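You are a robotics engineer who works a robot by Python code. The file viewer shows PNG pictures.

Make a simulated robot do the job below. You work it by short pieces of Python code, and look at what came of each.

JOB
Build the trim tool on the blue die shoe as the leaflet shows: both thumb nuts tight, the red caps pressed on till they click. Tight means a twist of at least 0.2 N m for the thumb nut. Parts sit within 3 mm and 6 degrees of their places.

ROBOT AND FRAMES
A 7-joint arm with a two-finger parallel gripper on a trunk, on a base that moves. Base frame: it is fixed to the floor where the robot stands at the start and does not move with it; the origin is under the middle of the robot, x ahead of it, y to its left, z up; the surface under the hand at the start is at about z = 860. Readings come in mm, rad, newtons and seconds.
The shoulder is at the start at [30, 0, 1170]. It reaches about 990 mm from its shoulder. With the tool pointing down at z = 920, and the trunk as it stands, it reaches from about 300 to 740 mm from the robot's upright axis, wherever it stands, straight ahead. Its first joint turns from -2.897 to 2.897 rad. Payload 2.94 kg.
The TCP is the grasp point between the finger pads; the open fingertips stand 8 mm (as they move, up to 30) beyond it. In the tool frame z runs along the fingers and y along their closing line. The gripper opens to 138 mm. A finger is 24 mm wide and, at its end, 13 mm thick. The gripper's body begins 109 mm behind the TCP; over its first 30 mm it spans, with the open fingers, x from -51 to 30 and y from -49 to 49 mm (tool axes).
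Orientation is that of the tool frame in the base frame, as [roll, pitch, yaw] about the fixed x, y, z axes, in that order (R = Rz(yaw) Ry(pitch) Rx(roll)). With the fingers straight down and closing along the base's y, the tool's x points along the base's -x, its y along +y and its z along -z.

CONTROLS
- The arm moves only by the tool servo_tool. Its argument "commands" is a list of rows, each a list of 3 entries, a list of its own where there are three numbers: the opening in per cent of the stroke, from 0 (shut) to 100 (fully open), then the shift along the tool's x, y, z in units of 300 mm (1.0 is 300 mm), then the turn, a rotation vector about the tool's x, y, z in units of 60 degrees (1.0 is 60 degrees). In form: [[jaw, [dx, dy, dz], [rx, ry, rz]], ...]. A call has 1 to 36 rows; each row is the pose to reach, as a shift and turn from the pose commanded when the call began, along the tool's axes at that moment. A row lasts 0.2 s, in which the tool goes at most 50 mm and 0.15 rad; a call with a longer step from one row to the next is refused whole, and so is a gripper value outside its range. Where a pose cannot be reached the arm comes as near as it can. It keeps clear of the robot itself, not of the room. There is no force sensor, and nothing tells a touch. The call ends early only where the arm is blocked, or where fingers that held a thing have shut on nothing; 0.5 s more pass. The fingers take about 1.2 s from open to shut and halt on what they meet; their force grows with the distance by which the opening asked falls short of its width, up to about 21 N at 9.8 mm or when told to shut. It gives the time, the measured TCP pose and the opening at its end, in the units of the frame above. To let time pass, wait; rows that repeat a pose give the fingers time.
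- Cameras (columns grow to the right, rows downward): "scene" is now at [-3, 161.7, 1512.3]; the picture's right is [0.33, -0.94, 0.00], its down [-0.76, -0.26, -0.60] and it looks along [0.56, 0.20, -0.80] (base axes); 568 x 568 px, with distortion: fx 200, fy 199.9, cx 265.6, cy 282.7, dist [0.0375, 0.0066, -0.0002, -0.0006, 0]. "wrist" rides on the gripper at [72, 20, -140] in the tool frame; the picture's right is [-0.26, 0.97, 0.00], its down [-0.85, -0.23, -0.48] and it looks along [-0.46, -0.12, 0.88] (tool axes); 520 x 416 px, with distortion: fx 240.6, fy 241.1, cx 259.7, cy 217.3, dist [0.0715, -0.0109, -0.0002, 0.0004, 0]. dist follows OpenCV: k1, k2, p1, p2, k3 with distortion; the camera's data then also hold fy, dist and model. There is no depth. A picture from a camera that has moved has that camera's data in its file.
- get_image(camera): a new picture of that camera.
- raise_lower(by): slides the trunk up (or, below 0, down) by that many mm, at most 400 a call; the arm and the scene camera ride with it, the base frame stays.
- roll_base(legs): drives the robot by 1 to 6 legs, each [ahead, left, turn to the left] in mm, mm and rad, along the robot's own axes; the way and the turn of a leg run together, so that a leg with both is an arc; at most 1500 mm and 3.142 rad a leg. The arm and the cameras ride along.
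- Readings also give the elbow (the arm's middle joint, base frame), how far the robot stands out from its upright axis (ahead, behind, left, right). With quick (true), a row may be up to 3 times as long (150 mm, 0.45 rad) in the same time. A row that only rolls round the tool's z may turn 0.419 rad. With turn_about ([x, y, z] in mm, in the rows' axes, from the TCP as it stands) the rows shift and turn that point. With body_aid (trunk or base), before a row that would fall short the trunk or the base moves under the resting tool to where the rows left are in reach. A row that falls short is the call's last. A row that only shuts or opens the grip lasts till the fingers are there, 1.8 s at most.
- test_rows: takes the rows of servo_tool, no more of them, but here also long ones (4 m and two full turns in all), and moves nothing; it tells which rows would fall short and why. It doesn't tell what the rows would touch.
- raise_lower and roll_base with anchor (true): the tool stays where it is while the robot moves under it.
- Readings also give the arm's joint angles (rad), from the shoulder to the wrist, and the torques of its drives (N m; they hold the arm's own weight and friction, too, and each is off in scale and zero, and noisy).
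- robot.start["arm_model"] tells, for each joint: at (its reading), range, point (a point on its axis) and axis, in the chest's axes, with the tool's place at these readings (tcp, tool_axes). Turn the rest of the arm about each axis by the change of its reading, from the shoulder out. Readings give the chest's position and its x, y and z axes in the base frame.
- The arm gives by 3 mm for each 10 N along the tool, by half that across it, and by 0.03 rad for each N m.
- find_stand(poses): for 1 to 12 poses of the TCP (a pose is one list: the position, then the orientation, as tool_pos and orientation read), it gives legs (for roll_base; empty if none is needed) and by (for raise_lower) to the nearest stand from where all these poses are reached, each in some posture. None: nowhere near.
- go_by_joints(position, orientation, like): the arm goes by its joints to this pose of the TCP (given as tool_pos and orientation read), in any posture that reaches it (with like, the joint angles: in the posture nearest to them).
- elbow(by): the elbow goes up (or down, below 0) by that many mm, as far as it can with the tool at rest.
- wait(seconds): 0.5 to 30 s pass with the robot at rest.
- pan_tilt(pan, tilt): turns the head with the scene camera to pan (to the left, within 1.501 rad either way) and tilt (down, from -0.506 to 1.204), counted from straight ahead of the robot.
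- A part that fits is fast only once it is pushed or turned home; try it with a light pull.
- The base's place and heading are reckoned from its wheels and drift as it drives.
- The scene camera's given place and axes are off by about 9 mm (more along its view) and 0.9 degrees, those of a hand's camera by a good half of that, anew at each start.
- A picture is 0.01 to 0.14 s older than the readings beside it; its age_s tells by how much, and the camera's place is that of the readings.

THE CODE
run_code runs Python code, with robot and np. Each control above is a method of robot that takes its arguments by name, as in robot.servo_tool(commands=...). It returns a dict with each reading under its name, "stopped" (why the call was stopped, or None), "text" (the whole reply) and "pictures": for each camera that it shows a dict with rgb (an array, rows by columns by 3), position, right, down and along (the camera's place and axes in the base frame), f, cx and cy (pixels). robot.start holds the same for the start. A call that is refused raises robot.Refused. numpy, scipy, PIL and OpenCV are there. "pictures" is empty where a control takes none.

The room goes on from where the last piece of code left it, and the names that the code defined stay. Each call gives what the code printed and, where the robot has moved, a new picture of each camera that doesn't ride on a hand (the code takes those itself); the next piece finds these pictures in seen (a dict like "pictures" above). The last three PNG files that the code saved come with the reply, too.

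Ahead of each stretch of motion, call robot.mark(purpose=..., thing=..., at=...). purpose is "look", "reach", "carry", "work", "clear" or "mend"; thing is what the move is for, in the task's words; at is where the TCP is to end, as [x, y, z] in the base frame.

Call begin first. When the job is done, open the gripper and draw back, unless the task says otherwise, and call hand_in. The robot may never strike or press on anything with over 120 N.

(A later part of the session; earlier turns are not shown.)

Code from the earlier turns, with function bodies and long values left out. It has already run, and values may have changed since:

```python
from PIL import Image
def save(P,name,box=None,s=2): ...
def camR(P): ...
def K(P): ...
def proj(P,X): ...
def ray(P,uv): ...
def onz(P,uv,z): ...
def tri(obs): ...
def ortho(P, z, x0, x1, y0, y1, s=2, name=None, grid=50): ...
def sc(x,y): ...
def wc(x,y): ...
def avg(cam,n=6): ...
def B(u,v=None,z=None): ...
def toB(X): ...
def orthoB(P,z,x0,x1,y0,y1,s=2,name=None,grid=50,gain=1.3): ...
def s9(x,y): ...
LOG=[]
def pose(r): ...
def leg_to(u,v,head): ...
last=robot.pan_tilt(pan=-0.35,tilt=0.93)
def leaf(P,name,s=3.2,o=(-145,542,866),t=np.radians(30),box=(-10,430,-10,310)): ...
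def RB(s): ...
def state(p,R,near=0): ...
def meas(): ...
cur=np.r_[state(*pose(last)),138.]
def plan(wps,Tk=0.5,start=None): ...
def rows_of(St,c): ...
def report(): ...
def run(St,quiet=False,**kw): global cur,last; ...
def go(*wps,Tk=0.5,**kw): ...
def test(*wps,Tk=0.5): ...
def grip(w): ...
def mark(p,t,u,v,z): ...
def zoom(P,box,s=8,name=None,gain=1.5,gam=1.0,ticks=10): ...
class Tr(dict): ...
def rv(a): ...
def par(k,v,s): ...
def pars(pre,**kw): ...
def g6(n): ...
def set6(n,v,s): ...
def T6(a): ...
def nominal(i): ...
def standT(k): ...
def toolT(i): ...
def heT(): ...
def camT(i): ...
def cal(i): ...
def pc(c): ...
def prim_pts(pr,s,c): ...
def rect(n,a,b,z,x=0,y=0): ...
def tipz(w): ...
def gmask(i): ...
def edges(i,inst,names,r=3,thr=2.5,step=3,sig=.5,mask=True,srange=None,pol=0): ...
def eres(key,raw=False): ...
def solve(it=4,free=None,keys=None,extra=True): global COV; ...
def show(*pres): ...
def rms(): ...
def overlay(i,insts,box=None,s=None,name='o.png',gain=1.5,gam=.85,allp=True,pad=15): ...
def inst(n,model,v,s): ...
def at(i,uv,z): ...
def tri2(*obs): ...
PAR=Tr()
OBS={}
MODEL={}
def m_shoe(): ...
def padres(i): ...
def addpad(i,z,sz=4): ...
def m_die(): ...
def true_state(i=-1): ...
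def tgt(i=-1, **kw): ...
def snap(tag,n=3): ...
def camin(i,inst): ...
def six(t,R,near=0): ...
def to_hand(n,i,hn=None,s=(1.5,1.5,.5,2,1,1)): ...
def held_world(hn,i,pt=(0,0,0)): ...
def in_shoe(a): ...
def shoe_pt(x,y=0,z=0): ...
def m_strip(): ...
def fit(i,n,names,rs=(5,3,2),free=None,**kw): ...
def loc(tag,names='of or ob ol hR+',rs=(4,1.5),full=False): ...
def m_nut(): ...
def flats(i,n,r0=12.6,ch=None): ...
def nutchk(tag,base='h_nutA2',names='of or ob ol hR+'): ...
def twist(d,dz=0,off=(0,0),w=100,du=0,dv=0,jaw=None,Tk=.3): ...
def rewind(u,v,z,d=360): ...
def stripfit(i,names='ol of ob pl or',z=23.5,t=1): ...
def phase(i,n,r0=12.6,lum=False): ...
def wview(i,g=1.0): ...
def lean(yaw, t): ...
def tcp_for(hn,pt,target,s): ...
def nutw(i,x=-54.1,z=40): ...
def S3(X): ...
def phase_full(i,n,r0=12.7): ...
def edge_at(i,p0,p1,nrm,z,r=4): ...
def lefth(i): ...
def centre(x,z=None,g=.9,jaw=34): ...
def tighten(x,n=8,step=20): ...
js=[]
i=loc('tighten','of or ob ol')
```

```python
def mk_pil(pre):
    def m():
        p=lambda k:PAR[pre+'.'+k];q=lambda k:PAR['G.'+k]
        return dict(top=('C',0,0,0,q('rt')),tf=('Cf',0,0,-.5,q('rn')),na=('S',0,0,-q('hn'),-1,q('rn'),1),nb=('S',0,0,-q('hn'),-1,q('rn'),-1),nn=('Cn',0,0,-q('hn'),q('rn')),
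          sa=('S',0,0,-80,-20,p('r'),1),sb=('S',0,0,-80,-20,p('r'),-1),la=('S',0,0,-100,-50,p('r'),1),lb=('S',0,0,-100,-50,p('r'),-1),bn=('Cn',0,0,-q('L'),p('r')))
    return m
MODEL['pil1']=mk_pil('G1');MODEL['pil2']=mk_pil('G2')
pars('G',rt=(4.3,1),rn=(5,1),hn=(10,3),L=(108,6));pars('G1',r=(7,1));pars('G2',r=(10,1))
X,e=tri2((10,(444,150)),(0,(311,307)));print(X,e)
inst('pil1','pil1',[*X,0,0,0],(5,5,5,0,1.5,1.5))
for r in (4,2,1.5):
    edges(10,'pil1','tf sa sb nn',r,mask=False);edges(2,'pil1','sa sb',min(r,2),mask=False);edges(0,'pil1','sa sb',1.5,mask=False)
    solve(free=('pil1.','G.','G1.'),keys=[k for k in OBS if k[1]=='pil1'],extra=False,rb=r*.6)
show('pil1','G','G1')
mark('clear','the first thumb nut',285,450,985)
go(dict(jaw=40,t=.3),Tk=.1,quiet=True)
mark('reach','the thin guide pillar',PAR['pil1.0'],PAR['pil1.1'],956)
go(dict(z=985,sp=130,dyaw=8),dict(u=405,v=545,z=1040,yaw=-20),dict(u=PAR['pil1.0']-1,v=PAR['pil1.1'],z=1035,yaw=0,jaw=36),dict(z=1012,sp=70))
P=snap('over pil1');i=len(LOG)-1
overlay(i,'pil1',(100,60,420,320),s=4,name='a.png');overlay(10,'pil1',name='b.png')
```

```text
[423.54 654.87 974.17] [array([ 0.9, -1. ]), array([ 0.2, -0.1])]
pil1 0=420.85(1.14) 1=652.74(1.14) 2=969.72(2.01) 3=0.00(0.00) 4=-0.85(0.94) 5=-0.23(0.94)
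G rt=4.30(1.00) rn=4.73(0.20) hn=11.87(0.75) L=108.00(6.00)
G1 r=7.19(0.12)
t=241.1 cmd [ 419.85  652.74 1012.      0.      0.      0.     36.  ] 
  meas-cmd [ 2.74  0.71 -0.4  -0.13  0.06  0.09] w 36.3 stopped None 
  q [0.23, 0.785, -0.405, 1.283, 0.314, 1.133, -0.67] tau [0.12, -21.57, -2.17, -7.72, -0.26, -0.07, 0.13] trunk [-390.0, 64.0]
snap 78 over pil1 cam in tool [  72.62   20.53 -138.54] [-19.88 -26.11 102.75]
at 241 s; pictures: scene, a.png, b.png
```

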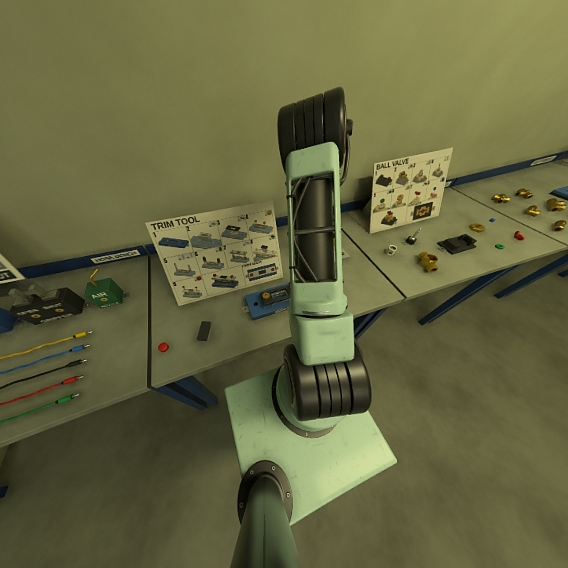

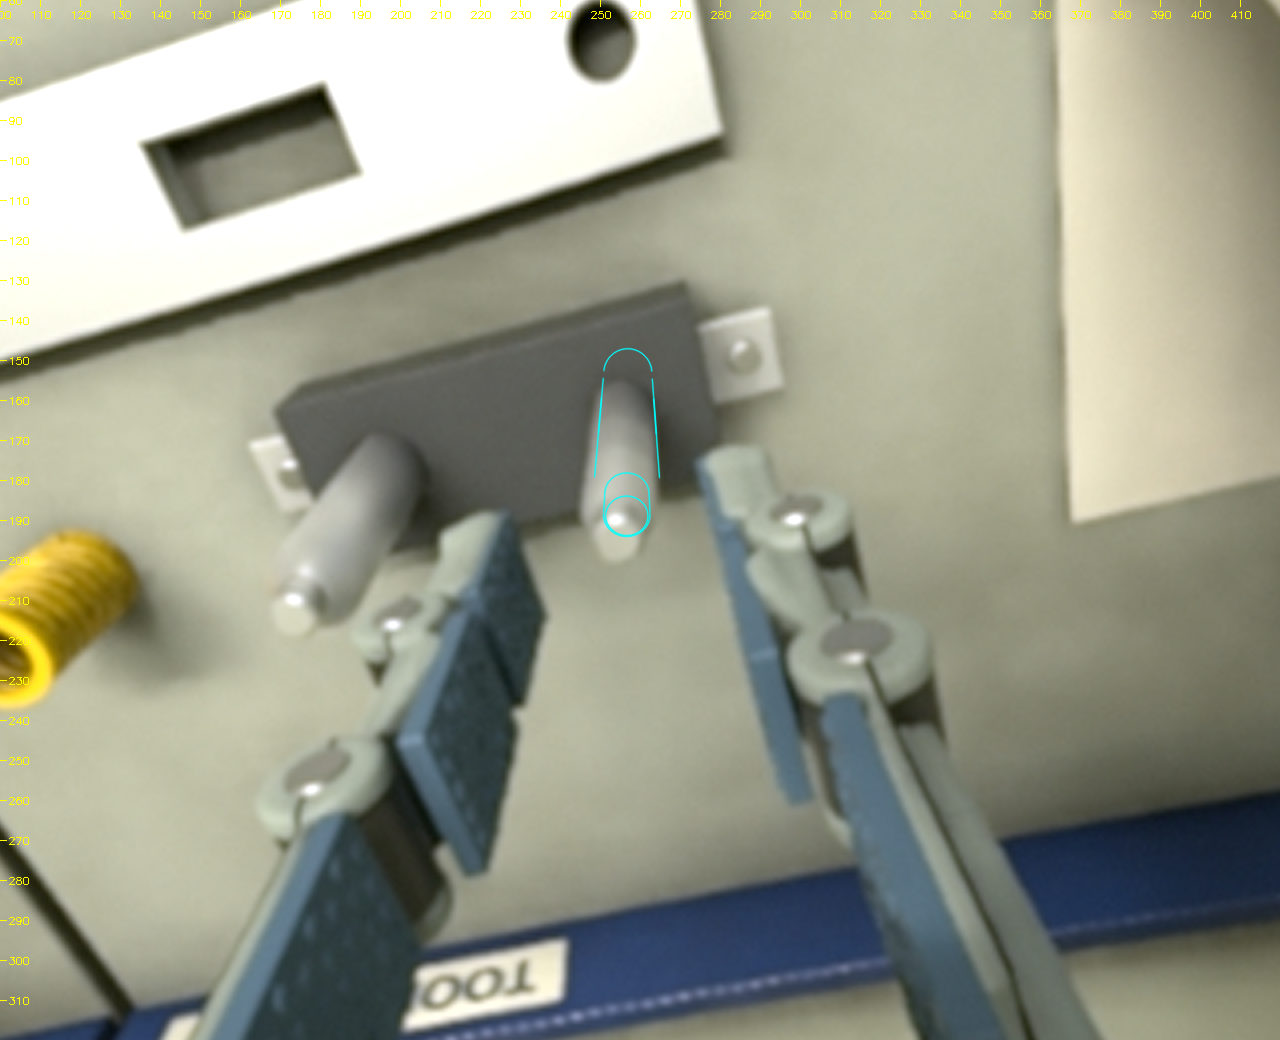

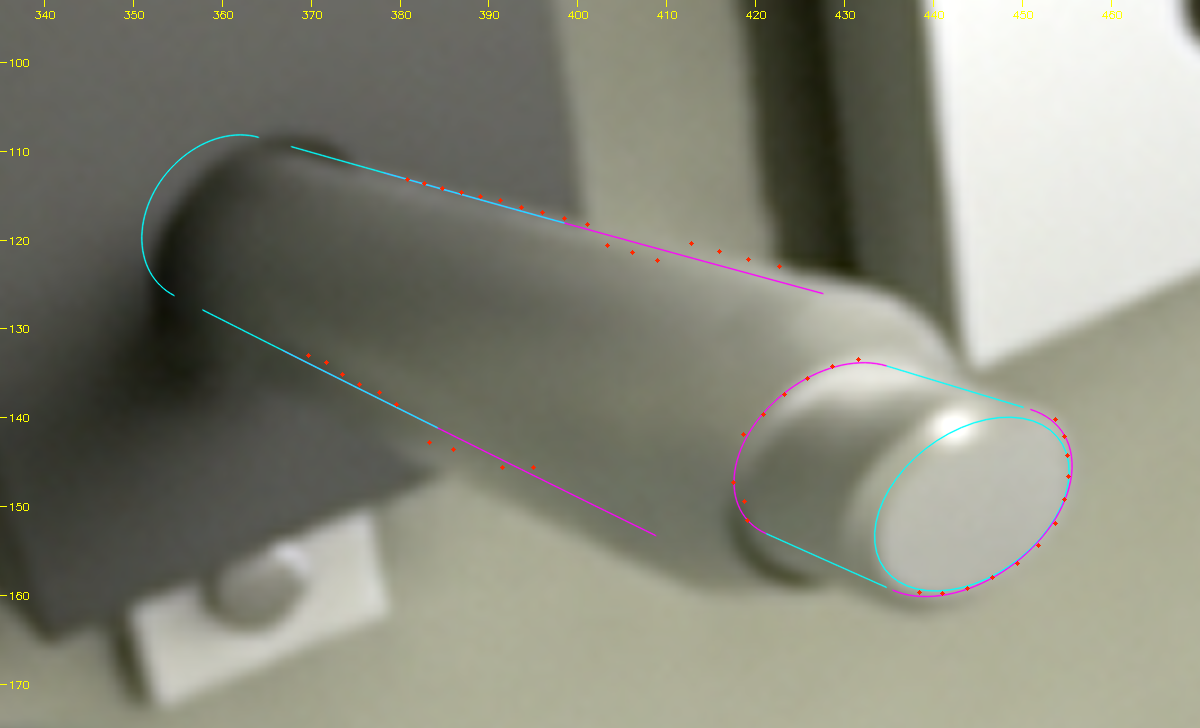

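```python
X,e=tri2((10,(444.3,150)),(78,(254.2,195)),(0,(311,307)));print(X,e)
X2,e=tri2((78,(173.5,214)),(0,(296,326.5)));print(X2,e,at(78,(173.5,214),X[2]))
for k in [k for k in OBS if k[1]=='pil1']: OBS.pop(k)
pars('G',rt=(4.2,1),rn=(4.8,1),hn=(11,3),L=(112,6));pars('G1',r=(7.8,1))
inst('pil1','pil1',[*X,0,0,0],(3,3,3,0,1,1));inst('pil2','pil2',[*at(78,(173.5,214),X[2]),0,0,0],(3,3,1,0,1,1))
for r in (2.5,1.5,1.2):
    edges(10,'pil1','tf sa sb',r,mask=False);edges(78,'pil1','tf sa sb',r,mask=False,thr=1.5);edges(2,'pil1','sa sb',min(r,2),mask=False)
    edges(78,'pil2','tf sa sb',r,mask=False,thr=1.5);edges(3,'pil2','sa sb',r,mask=True);edges(10,'pil2','sa sb',r)
    solve(free=('pil1.','pil2.','G.','G1.','G2.','v78.'),keys=[k for k in OBS if k[1] in('pil1','pil2')],extra=False,rb=r*.6)
show('pil1','pil2','G','G1','G2','v78');print(true_state())
overlay(78,'pil1 pil2',name='a.png');overlay(10,'pil1',name='b.png')
```

```text
[423.56 655.04 974.38] [array([ 0.5, -0.7]), array([-0.1, -0.4]), array([0.3, 0.1])]
[493.51 653.07 973.71] [array([-0.6, -0.5]), array([0.3, 0. ])] [492.92 653.37 974.38]
pil1 0=423.49(0.27) 1=655.44(0.27) 2=975.12(0.61) 3=0.00(0.00) 4=0.28(0.44) 5=0.18(0.39)
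pil2 0=493.31(0.35) 1=653.63(0.51) 2=974.43(0.78) 3=0.00(0.00) 4=-0.01(0.47) 5=-0.00(0.35)
G rt=4.20(1.00) rn=4.26(0.25) hn=11.00(3.00) L=112.00(6.00)
G1 r=8.13(0.07)
G2 r=10.44(0.13)
v78 0=-0.10(0.29) 1=0.04(0.40) 2=-0.02(0.46) 3=0.00(0.08) 4=0.00(0.08) 5=0.00(0.08)
[ 422.31  653.19 1010.87   -0.15    0.07    0.04]
at 241 s; pictures: a.png, b.png
```

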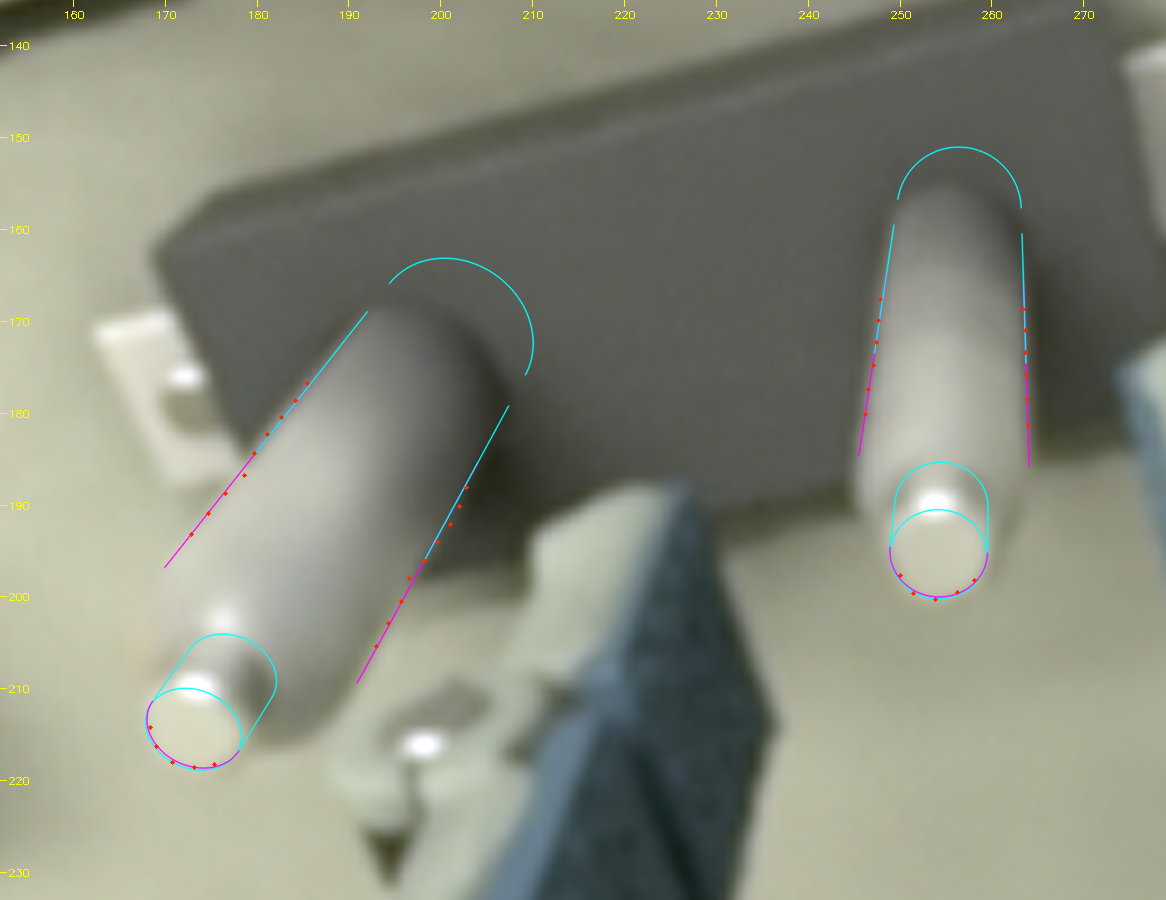

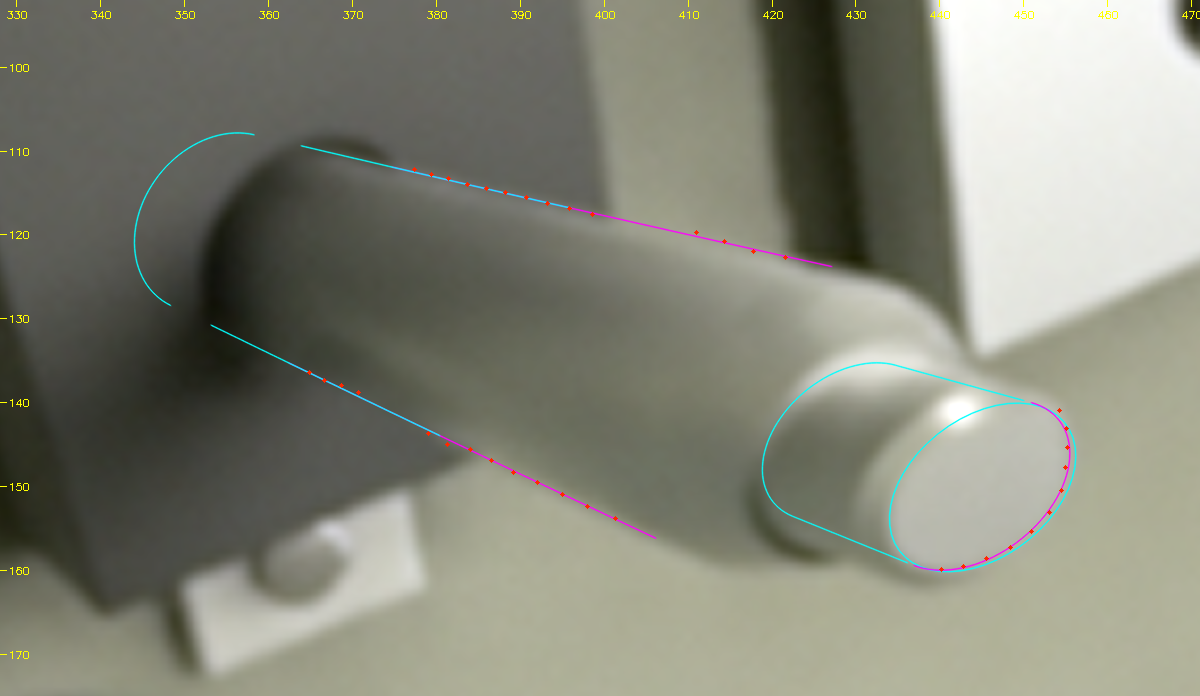

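```python
go(tgt(u=PAR['pil1.0'],v=PAR['pil1.1'],z=1000,yaw=0,sp=50),tgt(z=958,sp=80),Tk=.3)
P=snap('at pil1');i=len(LOG)-1
for r in (3,1.5):
    edges(i,'pil1','tf sa sb',r,mask=False,thr=1.5);edges(i,'pil2','tf sa sb',r,thr=1.5)
    solve(free=('pil1.','pil2.','G.','G1.','G2.','v78.',f'v{i}.'),keys=[k for k in OBS if k[1] in('pil1','pil2')],extra=False,rb=r*.6)
show('pil1','pil2','G1','G2');print(true_state())
overlay(i,'pil1 pil2',name='a.png')
solve(free=('S.r',),keys=[k for k in OBS if k[1]=='shoe' and k[0]>5],extra=False);show('S')
```

```text
t=242.5 cmd [421.04 654.98 959.13   0.15   0.     0.    36.  ] 
  meas-cmd [ 0.65  0.04  0.97  0.18  0.12 -0.09] w 36.3 stopped None 
  q [0.243, 0.852, -0.377, 1.318, 0.33, 1.03, -0.689] tau [0.66, -22.28, -2.19, -7.71, -0.23, -0.06, 0.08] trunk [-390.0, 64.0]
snap 79 at pil1 cam in tool [  72.42   19.04 -138.88] [-19.97 -25.97 102.78]
pil1 0=423.56(0.19) 1=655.57(0.19) 2=975.25(0.49) 3=0.00(0.00) 4=0.41(0.35) 5=-0.01(0.27)
pil2 0=493.33(0.34) 1=653.73(0.41) 2=975.44(0.64) 3=0.00(0.00) 4=-0.09(0.37) 5=0.04(0.34)
G1 r=8.10(0.06)
G2 r=10.42(0.12)
[422.13 654.35 958.92   0.3    0.13  -0.04]
S a=122.32(0.15) b=50.14(0.08) pa=39.15(0.46) pb=23.70(1.00) pd=6.78(0.67) h=18.94(0.35) hx=94.37(0.13) rL=8.09(0.05) rR=10.68(0.03) sx=54.16(0.23) sh=33.45(0.71) sr=4.00(1.00) st=3.07(0.20)
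at 243 s; pictures: scene, a.png
```

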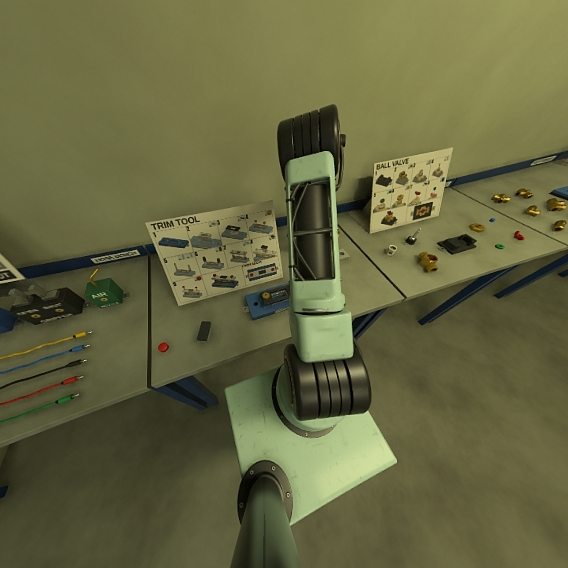

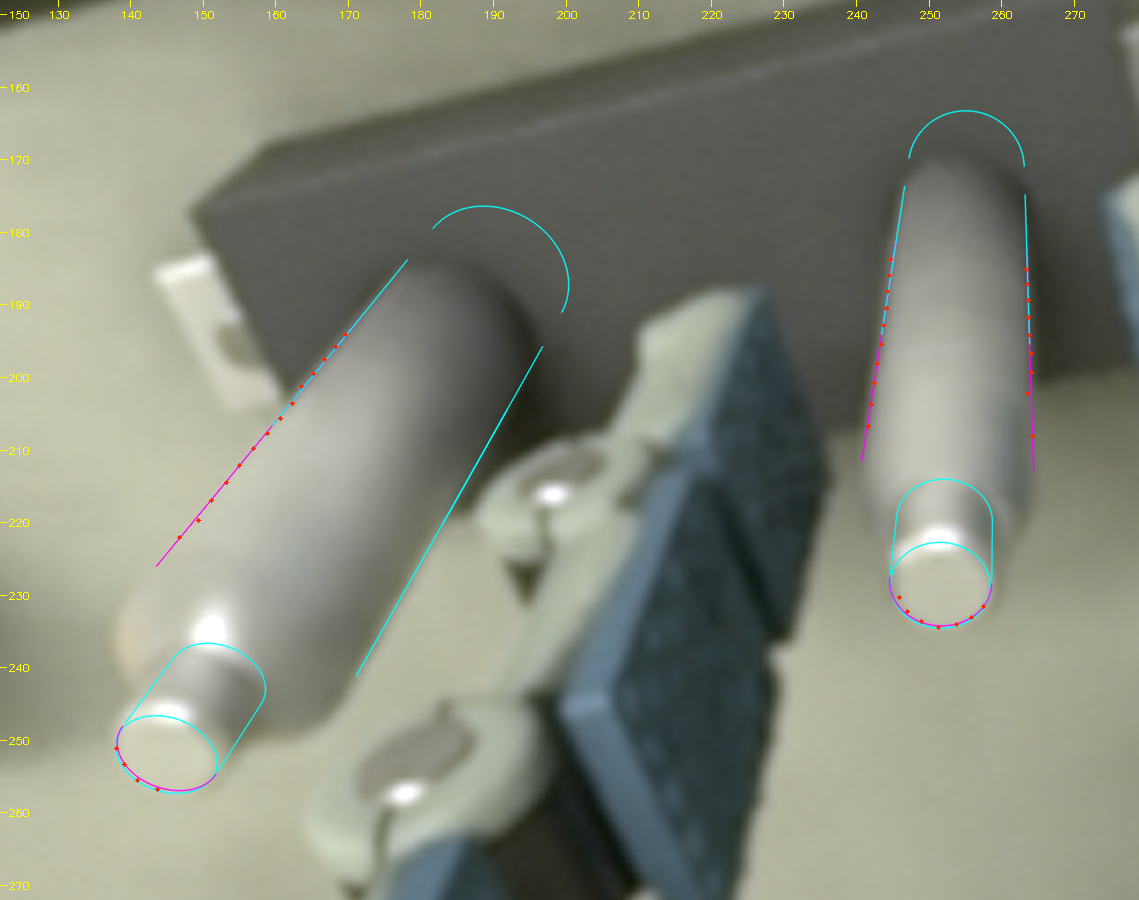

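```python
go(dict(du=1.3,dv=1.3,dz=-.5,jaw=28,t=.15),Tk=.05,quiet=True);grip(0)
P=snap('pil1 gripped');i=len(LOG)-1
edges(i,'pil2','tf sa sb',3,thr=1.5,mask=False);solve(free=(f'v{i}.',),keys=[(i,'pil2')],extra=False,rb=2)
to_hand('pil1',i,s=(1,1,.4,0,.7,.7));fit(i,'h_pil1','tf la lb',rs=(3,1.5),mask=False,thr=1.5,srange=[(.25,1)]);show('h_pil1');print(true_state(),held_world('h_pil1',i))
overlay(i,'h_pil1 pil2',name='a.png')
```

```text
t=244.1 cmd [422.34 656.28 958.63   0.15   0.     0.     0.  ] 
  meas-cmd [ 0.99 -1.21  1.07  0.18  0.12 -0.09] w 15.9 stopped None 
  q [0.248, 0.857, -0.377, 1.309, 0.33, 1.035, -0.691] tau [0.48, -21.9, -2.23, -7.95, -0.29, 0.03, 0.12] trunk [-390.0, 64.0]
snap 80 pil1 gripped cam in tool [  70.85   17.74 -139.77] [-19.9  -25.98 102.84]
h_pil1 0=-0.11(0.26) 1=-0.04(0.29) 2=16.02(0.39) 3=-0.27(0.00) 4=0.70(0.61) 5=-0.23(0.35)
[424.29 655.32 959.14   0.27   0.1   -0.08] [424.16 655.25 975.16   0.     0.8   -0.31]
at 244 s; pictures: scene, a.png
```

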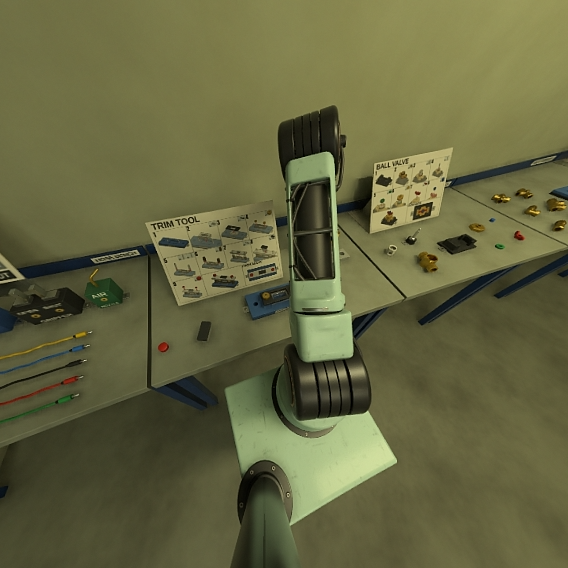

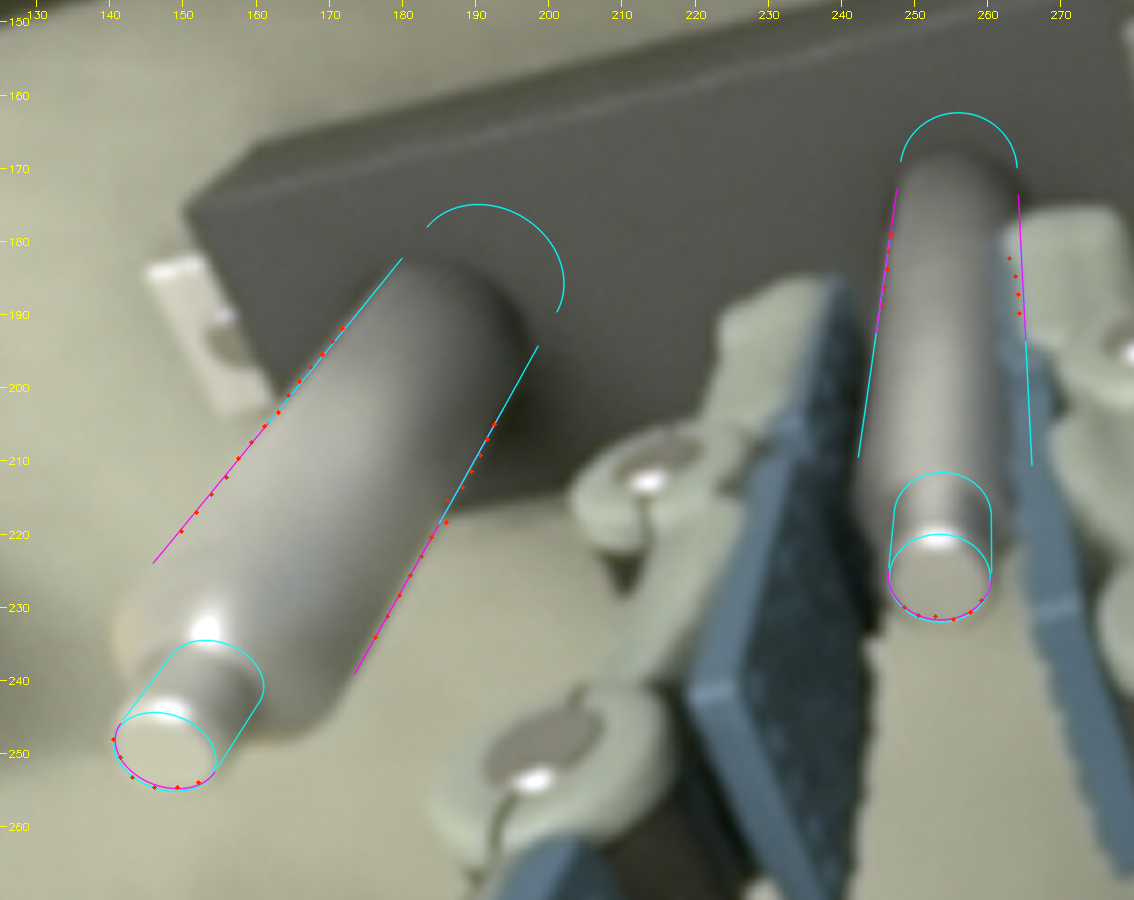

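```python
OBS.pop((80,'h_pil1'))
hL=shoe_pt(-PAR['S.hx']);hR=shoe_pt(PAR['S.hx']);print(hL,hR)
mark('carry','the thin guide pillar into the left bore',hL[0],hL[1],960)
go(dict(dz=38,sp=55),dict(z=1040,sp=130),dict(u=390,v=530,z=1045),dict(u=hL[0]-1,v=hL[1],z=1040),dict(z=985,sp=80),Tk=.45)
i=loc('pil1 over bore','of or ob ol hR+')
inst('h_pil1','pil1',[0,0,16.1,0,-.1,.05],(1,1,.3,0,.2,.5));pars('G',L=(112,6))
overlay(i,'shoe h_pil1',(150,100,340,260),s=6,name='a.png')
Image.fromarray(np.hstack([zoom(LOG[j],(225,145,285,240),10) for j in (80,i)])).save('b.png')
```

```text
[137.92 453.98 879.18] [326.6  448.76 879.18]
t=248.6 cmd [136.92 453.98 985.     0.15   0.     0.     0.  ] 
  meas-cmd [-1.17  1.26 -1.1   0.06  0.   -0.03] w 15.9 stopped None 
  q [-0.311, 0.185, -0.295, 2.33, 0.091, 0.637, -0.07] tau [-0.13, -11.56, -0.51, -6.66, -0.35, -0.06, 0.16] trunk [-390.0, 64.0]
snap 81 pil1 over bore cam in tool [  73.48   18.69 -140.01] [-19.78 -25.87 102.66]
  true-cmd [-0.88  0.4  -1.54  0.08 -0.08  0.01] res 0.11
at 249 s; pictures: scene, a.png, b.png
```

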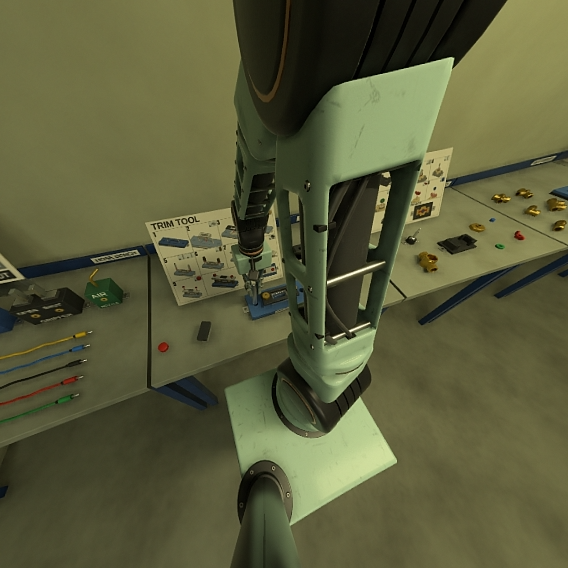

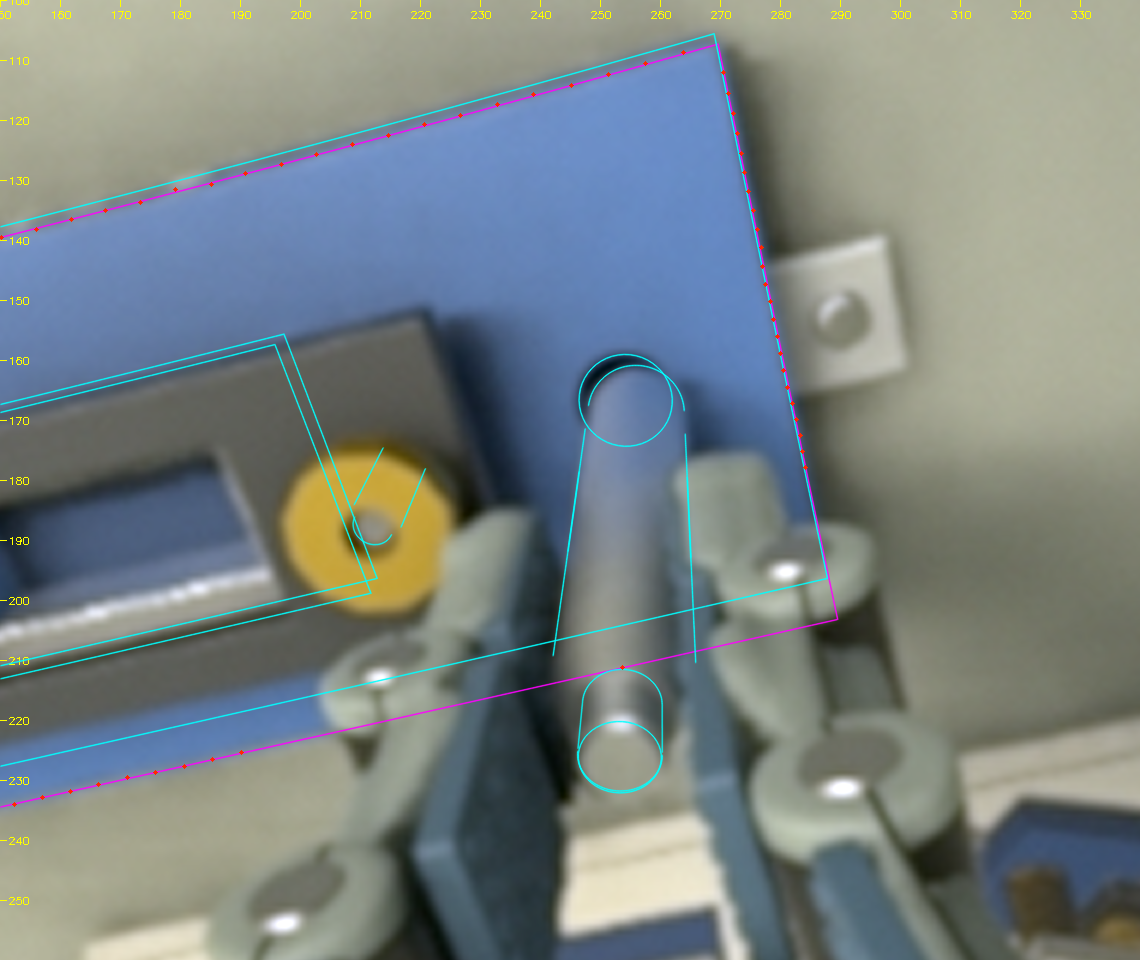

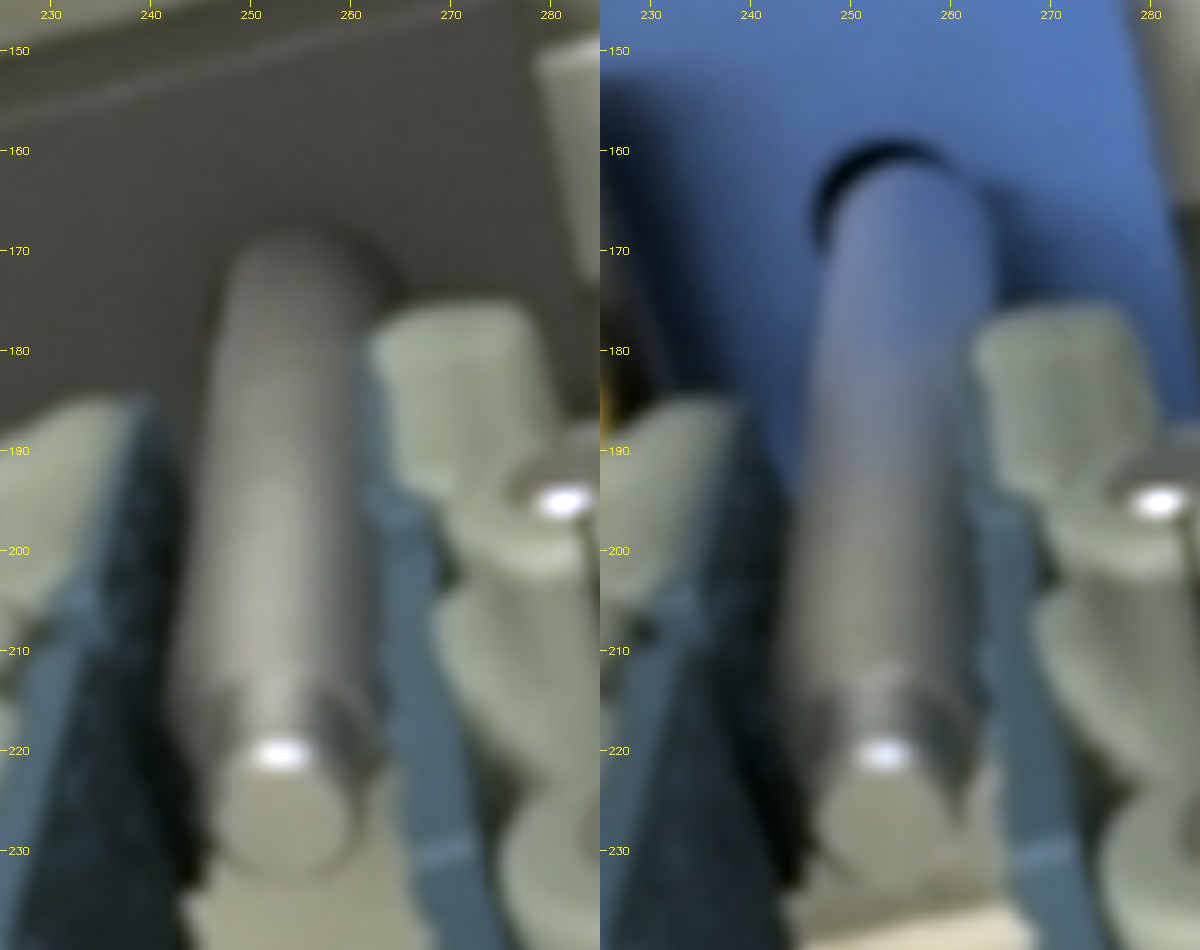

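```python
for r in (2,1.3):
    edges(81,'h_pil1','bn',r,mask=False,thr=2);edges(81,'h_pil1','la',r,mask=False,thr=1.5);edges(81,'h_pil1','tf',r,mask=False,thr=1)
    solve(free=('h_pil1.','G.L'),keys=[(81,'h_pil1')],extra=False,rb=r*.6)
show('h_pil1','G')
def foot(hn,i): a=in_shoe(held_world(hn,i,(0,0,-PAR['G.L'])));print('  foot',a);return a
a=foot('h_pil1',81)
def dW(dx,dy): return (rv([0,0,PAR['shoe.3']])@[dx,dy,0])[:2]
d=dW(-PAR['S.hx']-a[0],-a[1])
go(dict(du=d[0],dv=d[1],dz=-(a[2]-4.5),sp=15),Tk=.2)
i=loc('pil1 at rim','of or ob ol hR+');foot('h_pil1',i)
Image.fromarray(np.hstack([overlay(81,'h_pil1',(235,150,275,195),14,None),zoom(LOG[i],(235,150,275,195),14)])).save('b.png')
```

```text
h_pil1 0=-0.03(0.22) 1=0.27(0.30) 2=16.09(0.29) 3=0.00(0.00) 4=-0.07(0.19) 5=0.09(0.21)
G rt=4.20(1.00) rn=4.29(0.23) hn=11.00(3.00) L=110.68(1.89)
  foot [-96.49   0.34   9.69   1.82  -0.15   0.1 ]
t=249.5 cmd [139.03 453.59 979.81   0.15   0.     0.     0.  ] 
  meas-cmd [ 1.83 -0.63 -0.01  0.06  0.   -0.03] w 15.9 stopped None 
  q [-0.3, 0.194, -0.297, 2.337, 0.098, 0.621, -0.087] tau [0.43, -11.69, 0.02, -6.17, -0.22, -0.04, 0.13] trunk [-390.0, 64.0]
snap 82 pil1 at rim cam in tool [  72.68   19.6  -140.41] [-19.93 -25.99 102.68]
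  true-cmd [ 0.66 -0.39 -0.37  0.08  0.03  0.08] res 0.11
  foot [-92.92  -0.57   5.68   1.82  -0.05   0.17]
at 250 s; pictures: scene, b.png
```

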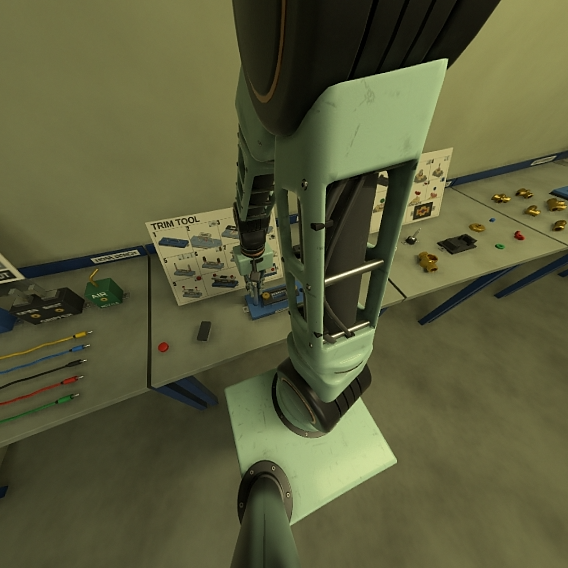

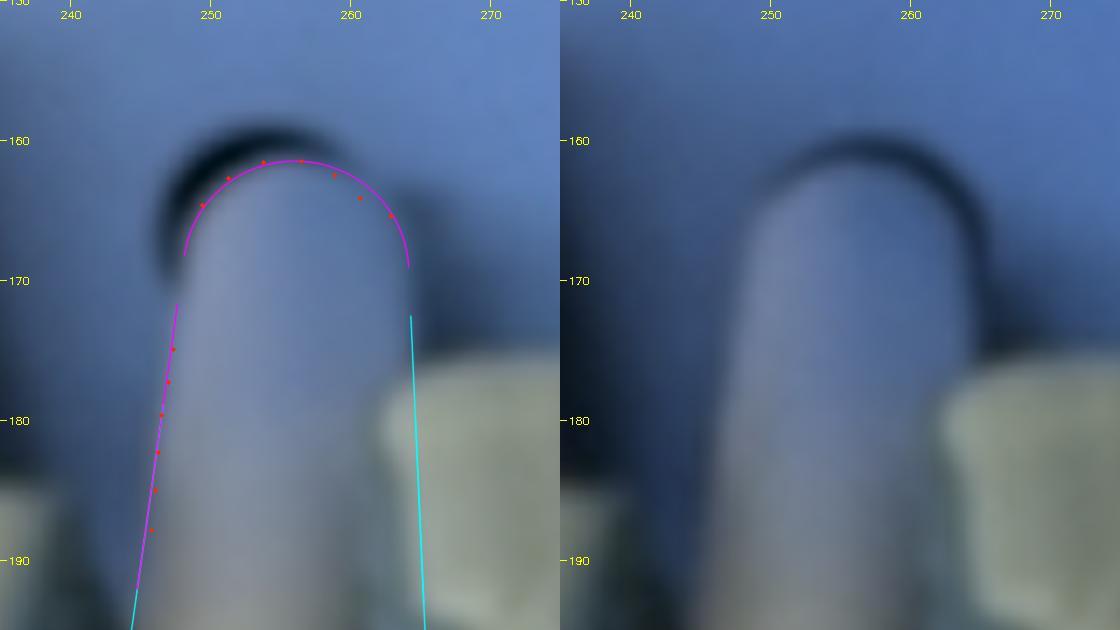

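```python
go(dict(du=-.9,dv=.45,dz=-2.7,sp=8),Tk=.2)
i=loc('pil1 at rim','of or ob ol hR+');a=foot('h_pil1',i)
zoom(LOG[i],(235,150,275,195),14,'b.png')
```

```text
t=250.4 cmd [138.13 454.04 977.11   0.15   0.     0.     0.  ] 
  meas-cmd [ 1.55 -0.1   0.39  0.06  0.   -0.03] w 15.9 stopped None 
  q [-0.3, 0.202, -0.295, 2.337, 0.101, 0.614, -0.087] tau [0.43, -10.94, -0.14, -6.44, -0.21, -0.04, 0.17] trunk [-390.0, 64.0]
snap 83 pil1 at rim cam in tool [  72.54   19.59 -139.31] [-19.93 -25.91 102.72]
  true-cmd [ 0.68 -0.1  -0.31  0.07 -0.01  0.07] res 0.09
  foot [-93.81   0.09   3.04   1.8   -0.08   0.16]
at 250 s; pictures: scene, b.png
```

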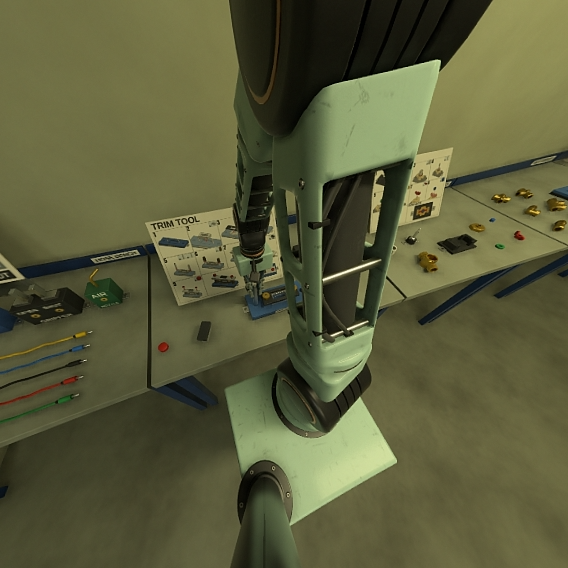

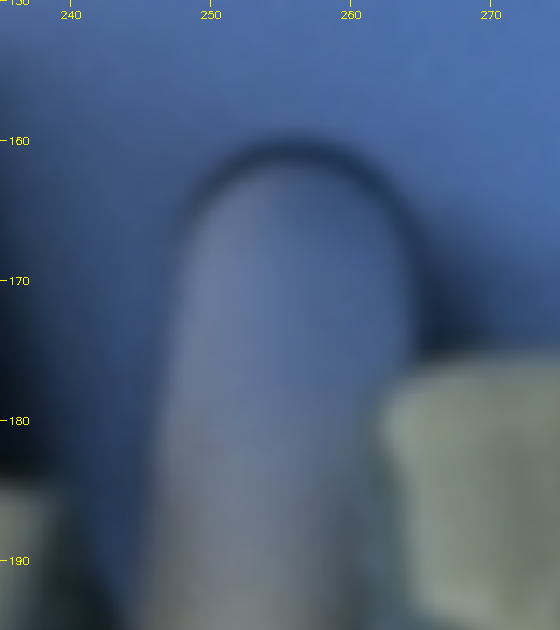

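```python
go(dict(du=-.45,dv=-.1,dz=-1,t=.15),dict(dz=-6,sp=12),Tk=.2)
i=loc('pil1 in','of or ob ol hR+');a=foot('h_pil1',i)
Image.fromarray(np.hstack([zoom(LOG[j],(225,145,285,240),8) for j in (i-1,i)])).save('b.png')
```

```text
t=251.8 cmd [137.68 453.94 970.11   0.15   0.     0.     0.  ] 
  meas-cmd [ 0.53  0.21  0.29  0.06 -0.11 -0.15] w 15.9 stopped None 
  q [-0.297, 0.223, -0.29, 2.337, 0.112, 0.595, -0.094] tau [0.89, -11.71, -0.43, -6.22, -0.23, -0.19, 0.11] trunk [-390.0, 64.0]
snap 84 pil1 in cam in tool [  71.29   17.58 -139.5 ] [-20.01 -25.92 102.72]
  true-cmd [ 0.48  1.05 -0.23  0.08 -0.08 -0.02] res 0.11
  foot [-94.34   1.    -3.89   1.81  -0.15   0.06]
at 252 s; pictures: scene, b.png
```

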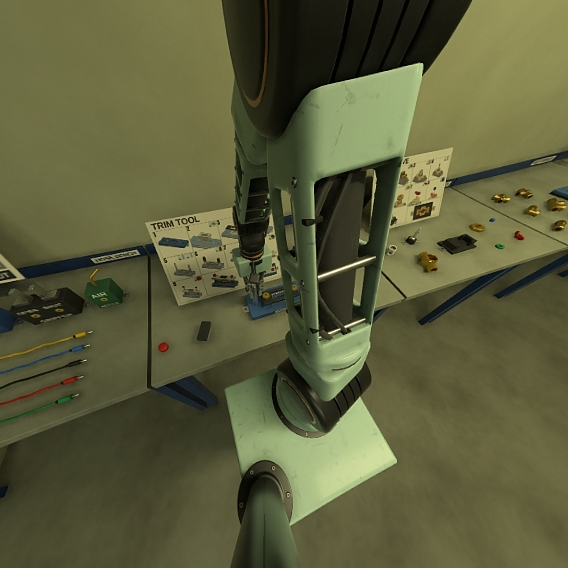

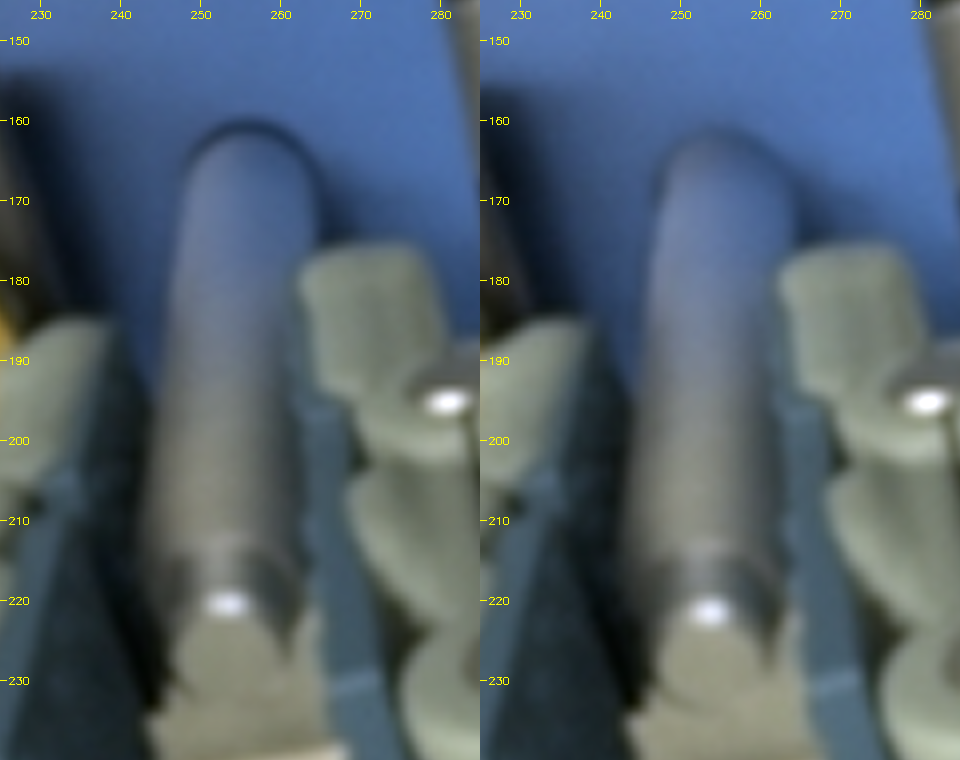

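```python
go(dict(dv=-1.0,dz=-3,sp=14),dict(dz=-9,sp=18),Tk=.2)
i=loc('pil1 down','of or ob ol hR+');a=foot('h_pil1',i)
if true_state()[2]-cur[2]<2:
    go(dict(dz=-4,sp=14),Tk=.2);i=loc('pil1 down','of or ob ol hR+');a=foot('h_pil1',i)
Image.fromarray(np.hstack([zoom(LOG[j],(225,145,285,240),7) for j in (i-2,i-1,i)])).save('b.png')
```

```text
t=253.0 cmd [137.68 452.94 958.11   0.15   0.     0.     0.  ] 
  meas-cmd [ 1.07  0.88  0.99  0.06  0.   -0.03] w 15.9 stopped None 
  q [-0.284, 0.25, -0.279, 2.351, 0.133, 0.555, -0.115] tau [0.65, -9.78, 0.07, -4.82, -0.38, 0.01, 0.11] trunk [-390.0, 64.0]
snap 85 pil1 down cam in tool [  73.14   19.22 -139.61] [-19.89 -25.94 102.81]
  true-cmd [ 0.97  0.47 -0.04  0.02 -0.02  0.08] res 0.11
  foot [-93.97  -0.46 -15.7    1.76  -0.09   0.17]
t=253.7 cmd [137.68 452.94 954.11   0.15   0.     0.     0.  ] 
  meas-cmd [ 0.85  0.83  4.89  0.06  0.06 -0.03] w 15.9 stopped None 
  q [-0.284, 0.251, -0.279, 2.349, 0.133, 0.552, -0.117] tau [1.04, -6.81, 0.04, -3.4, -0.24, -0.25, 0.07] trunk [-390.0, 64.0]
snap 86 pil1 down cam in tool [  73.14   19.24 -139.58] [-19.93 -25.97 102.77]
  true-cmd [0.81 0.5  3.89 0.04 0.06 0.07] res 0.11
  foot [-94.12  -0.31 -15.77   1.78  -0.01   0.16]
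at 254 s; pictures: scene, b.png
```

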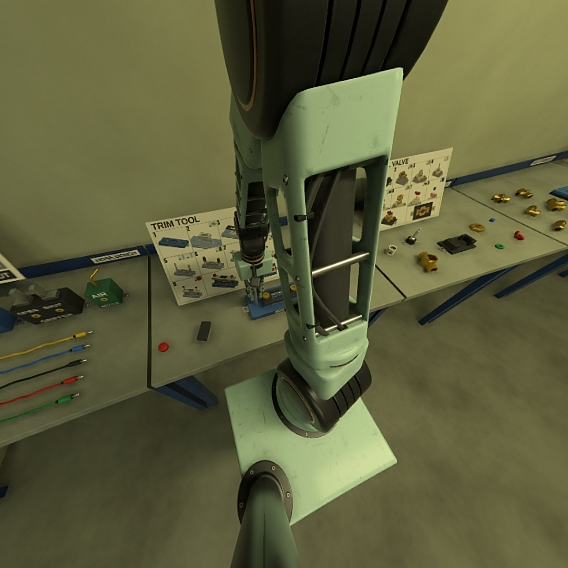

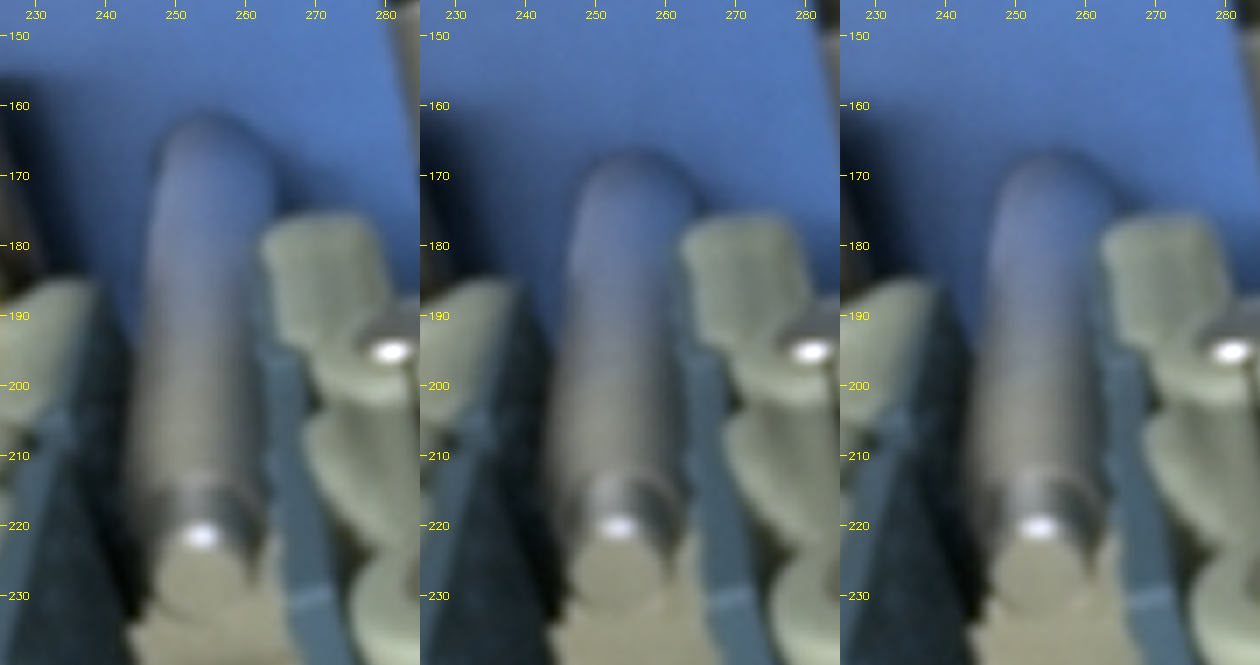

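```python
mark('clear','the thin guide pillar',138,454,1030)
go(dict(dz=3.5,t=.15),dict(jaw=40,t=.3),Tk=.1,quiet=True)
mark('reach','the thick guide pillar',PAR['pil2.0'],PAR['pil2.1'],958)
go(dict(z=1032,sp=140),dict(u=420,v=520,z=1040,yaw=-45),dict(u=PAR['pil2.0']-2,v=PAR['pil2.1'],z=1038,yaw=-70),dict(z=1018,sp=70))
P=snap('over pil2');i=len(LOG)-1
for r in (4,1.5):
    edges(i,'pil2','tf sa sb',r,mask=False,thr=1.5)
    solve(free=('pil2.','G2.','v78.','v79.',f'v{i}.'),keys=[k for k in OBS if k[1] in('pil1','pil2')],extra=False,rb=r*.6)
show('pil2','G2');print(true_state())
overlay(i,'pil2',(170,50,320,220),s=6,name='a.png',gain=2,gam=.7)
```

```text
t=258.8 cmd [ 491.33  653.73 1018.    -70.      0.      0.     40.  ] 
  meas-cmd [ 0.93  0.01  0.8   0.13 -0.11  0.2 ] w 40.5 stopped None 
  q [0.29, 0.93, -0.581, 1.052, 0.476, 1.285, 0.398] tau [0.56, -23.36, -3.63, -7.73, -0.27, -0.04, 0.09] trunk [-390.0, 64.0]
snap 87 over pil2 cam in tool [  72.63   19.01 -139.62] [-19.85 -26.06 102.7 ]
pil2 0=493.42(0.29) 1=653.82(0.25) 2=975.36(0.39) 3=0.00(0.00) 4=-0.16(0.25) 5=0.09(0.29)
G2 r=10.49(0.07)
[ 492.55  653.53 1018.68  -69.86   -0.14    0.18]
at 259 s; pictures: scene, a.png
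```

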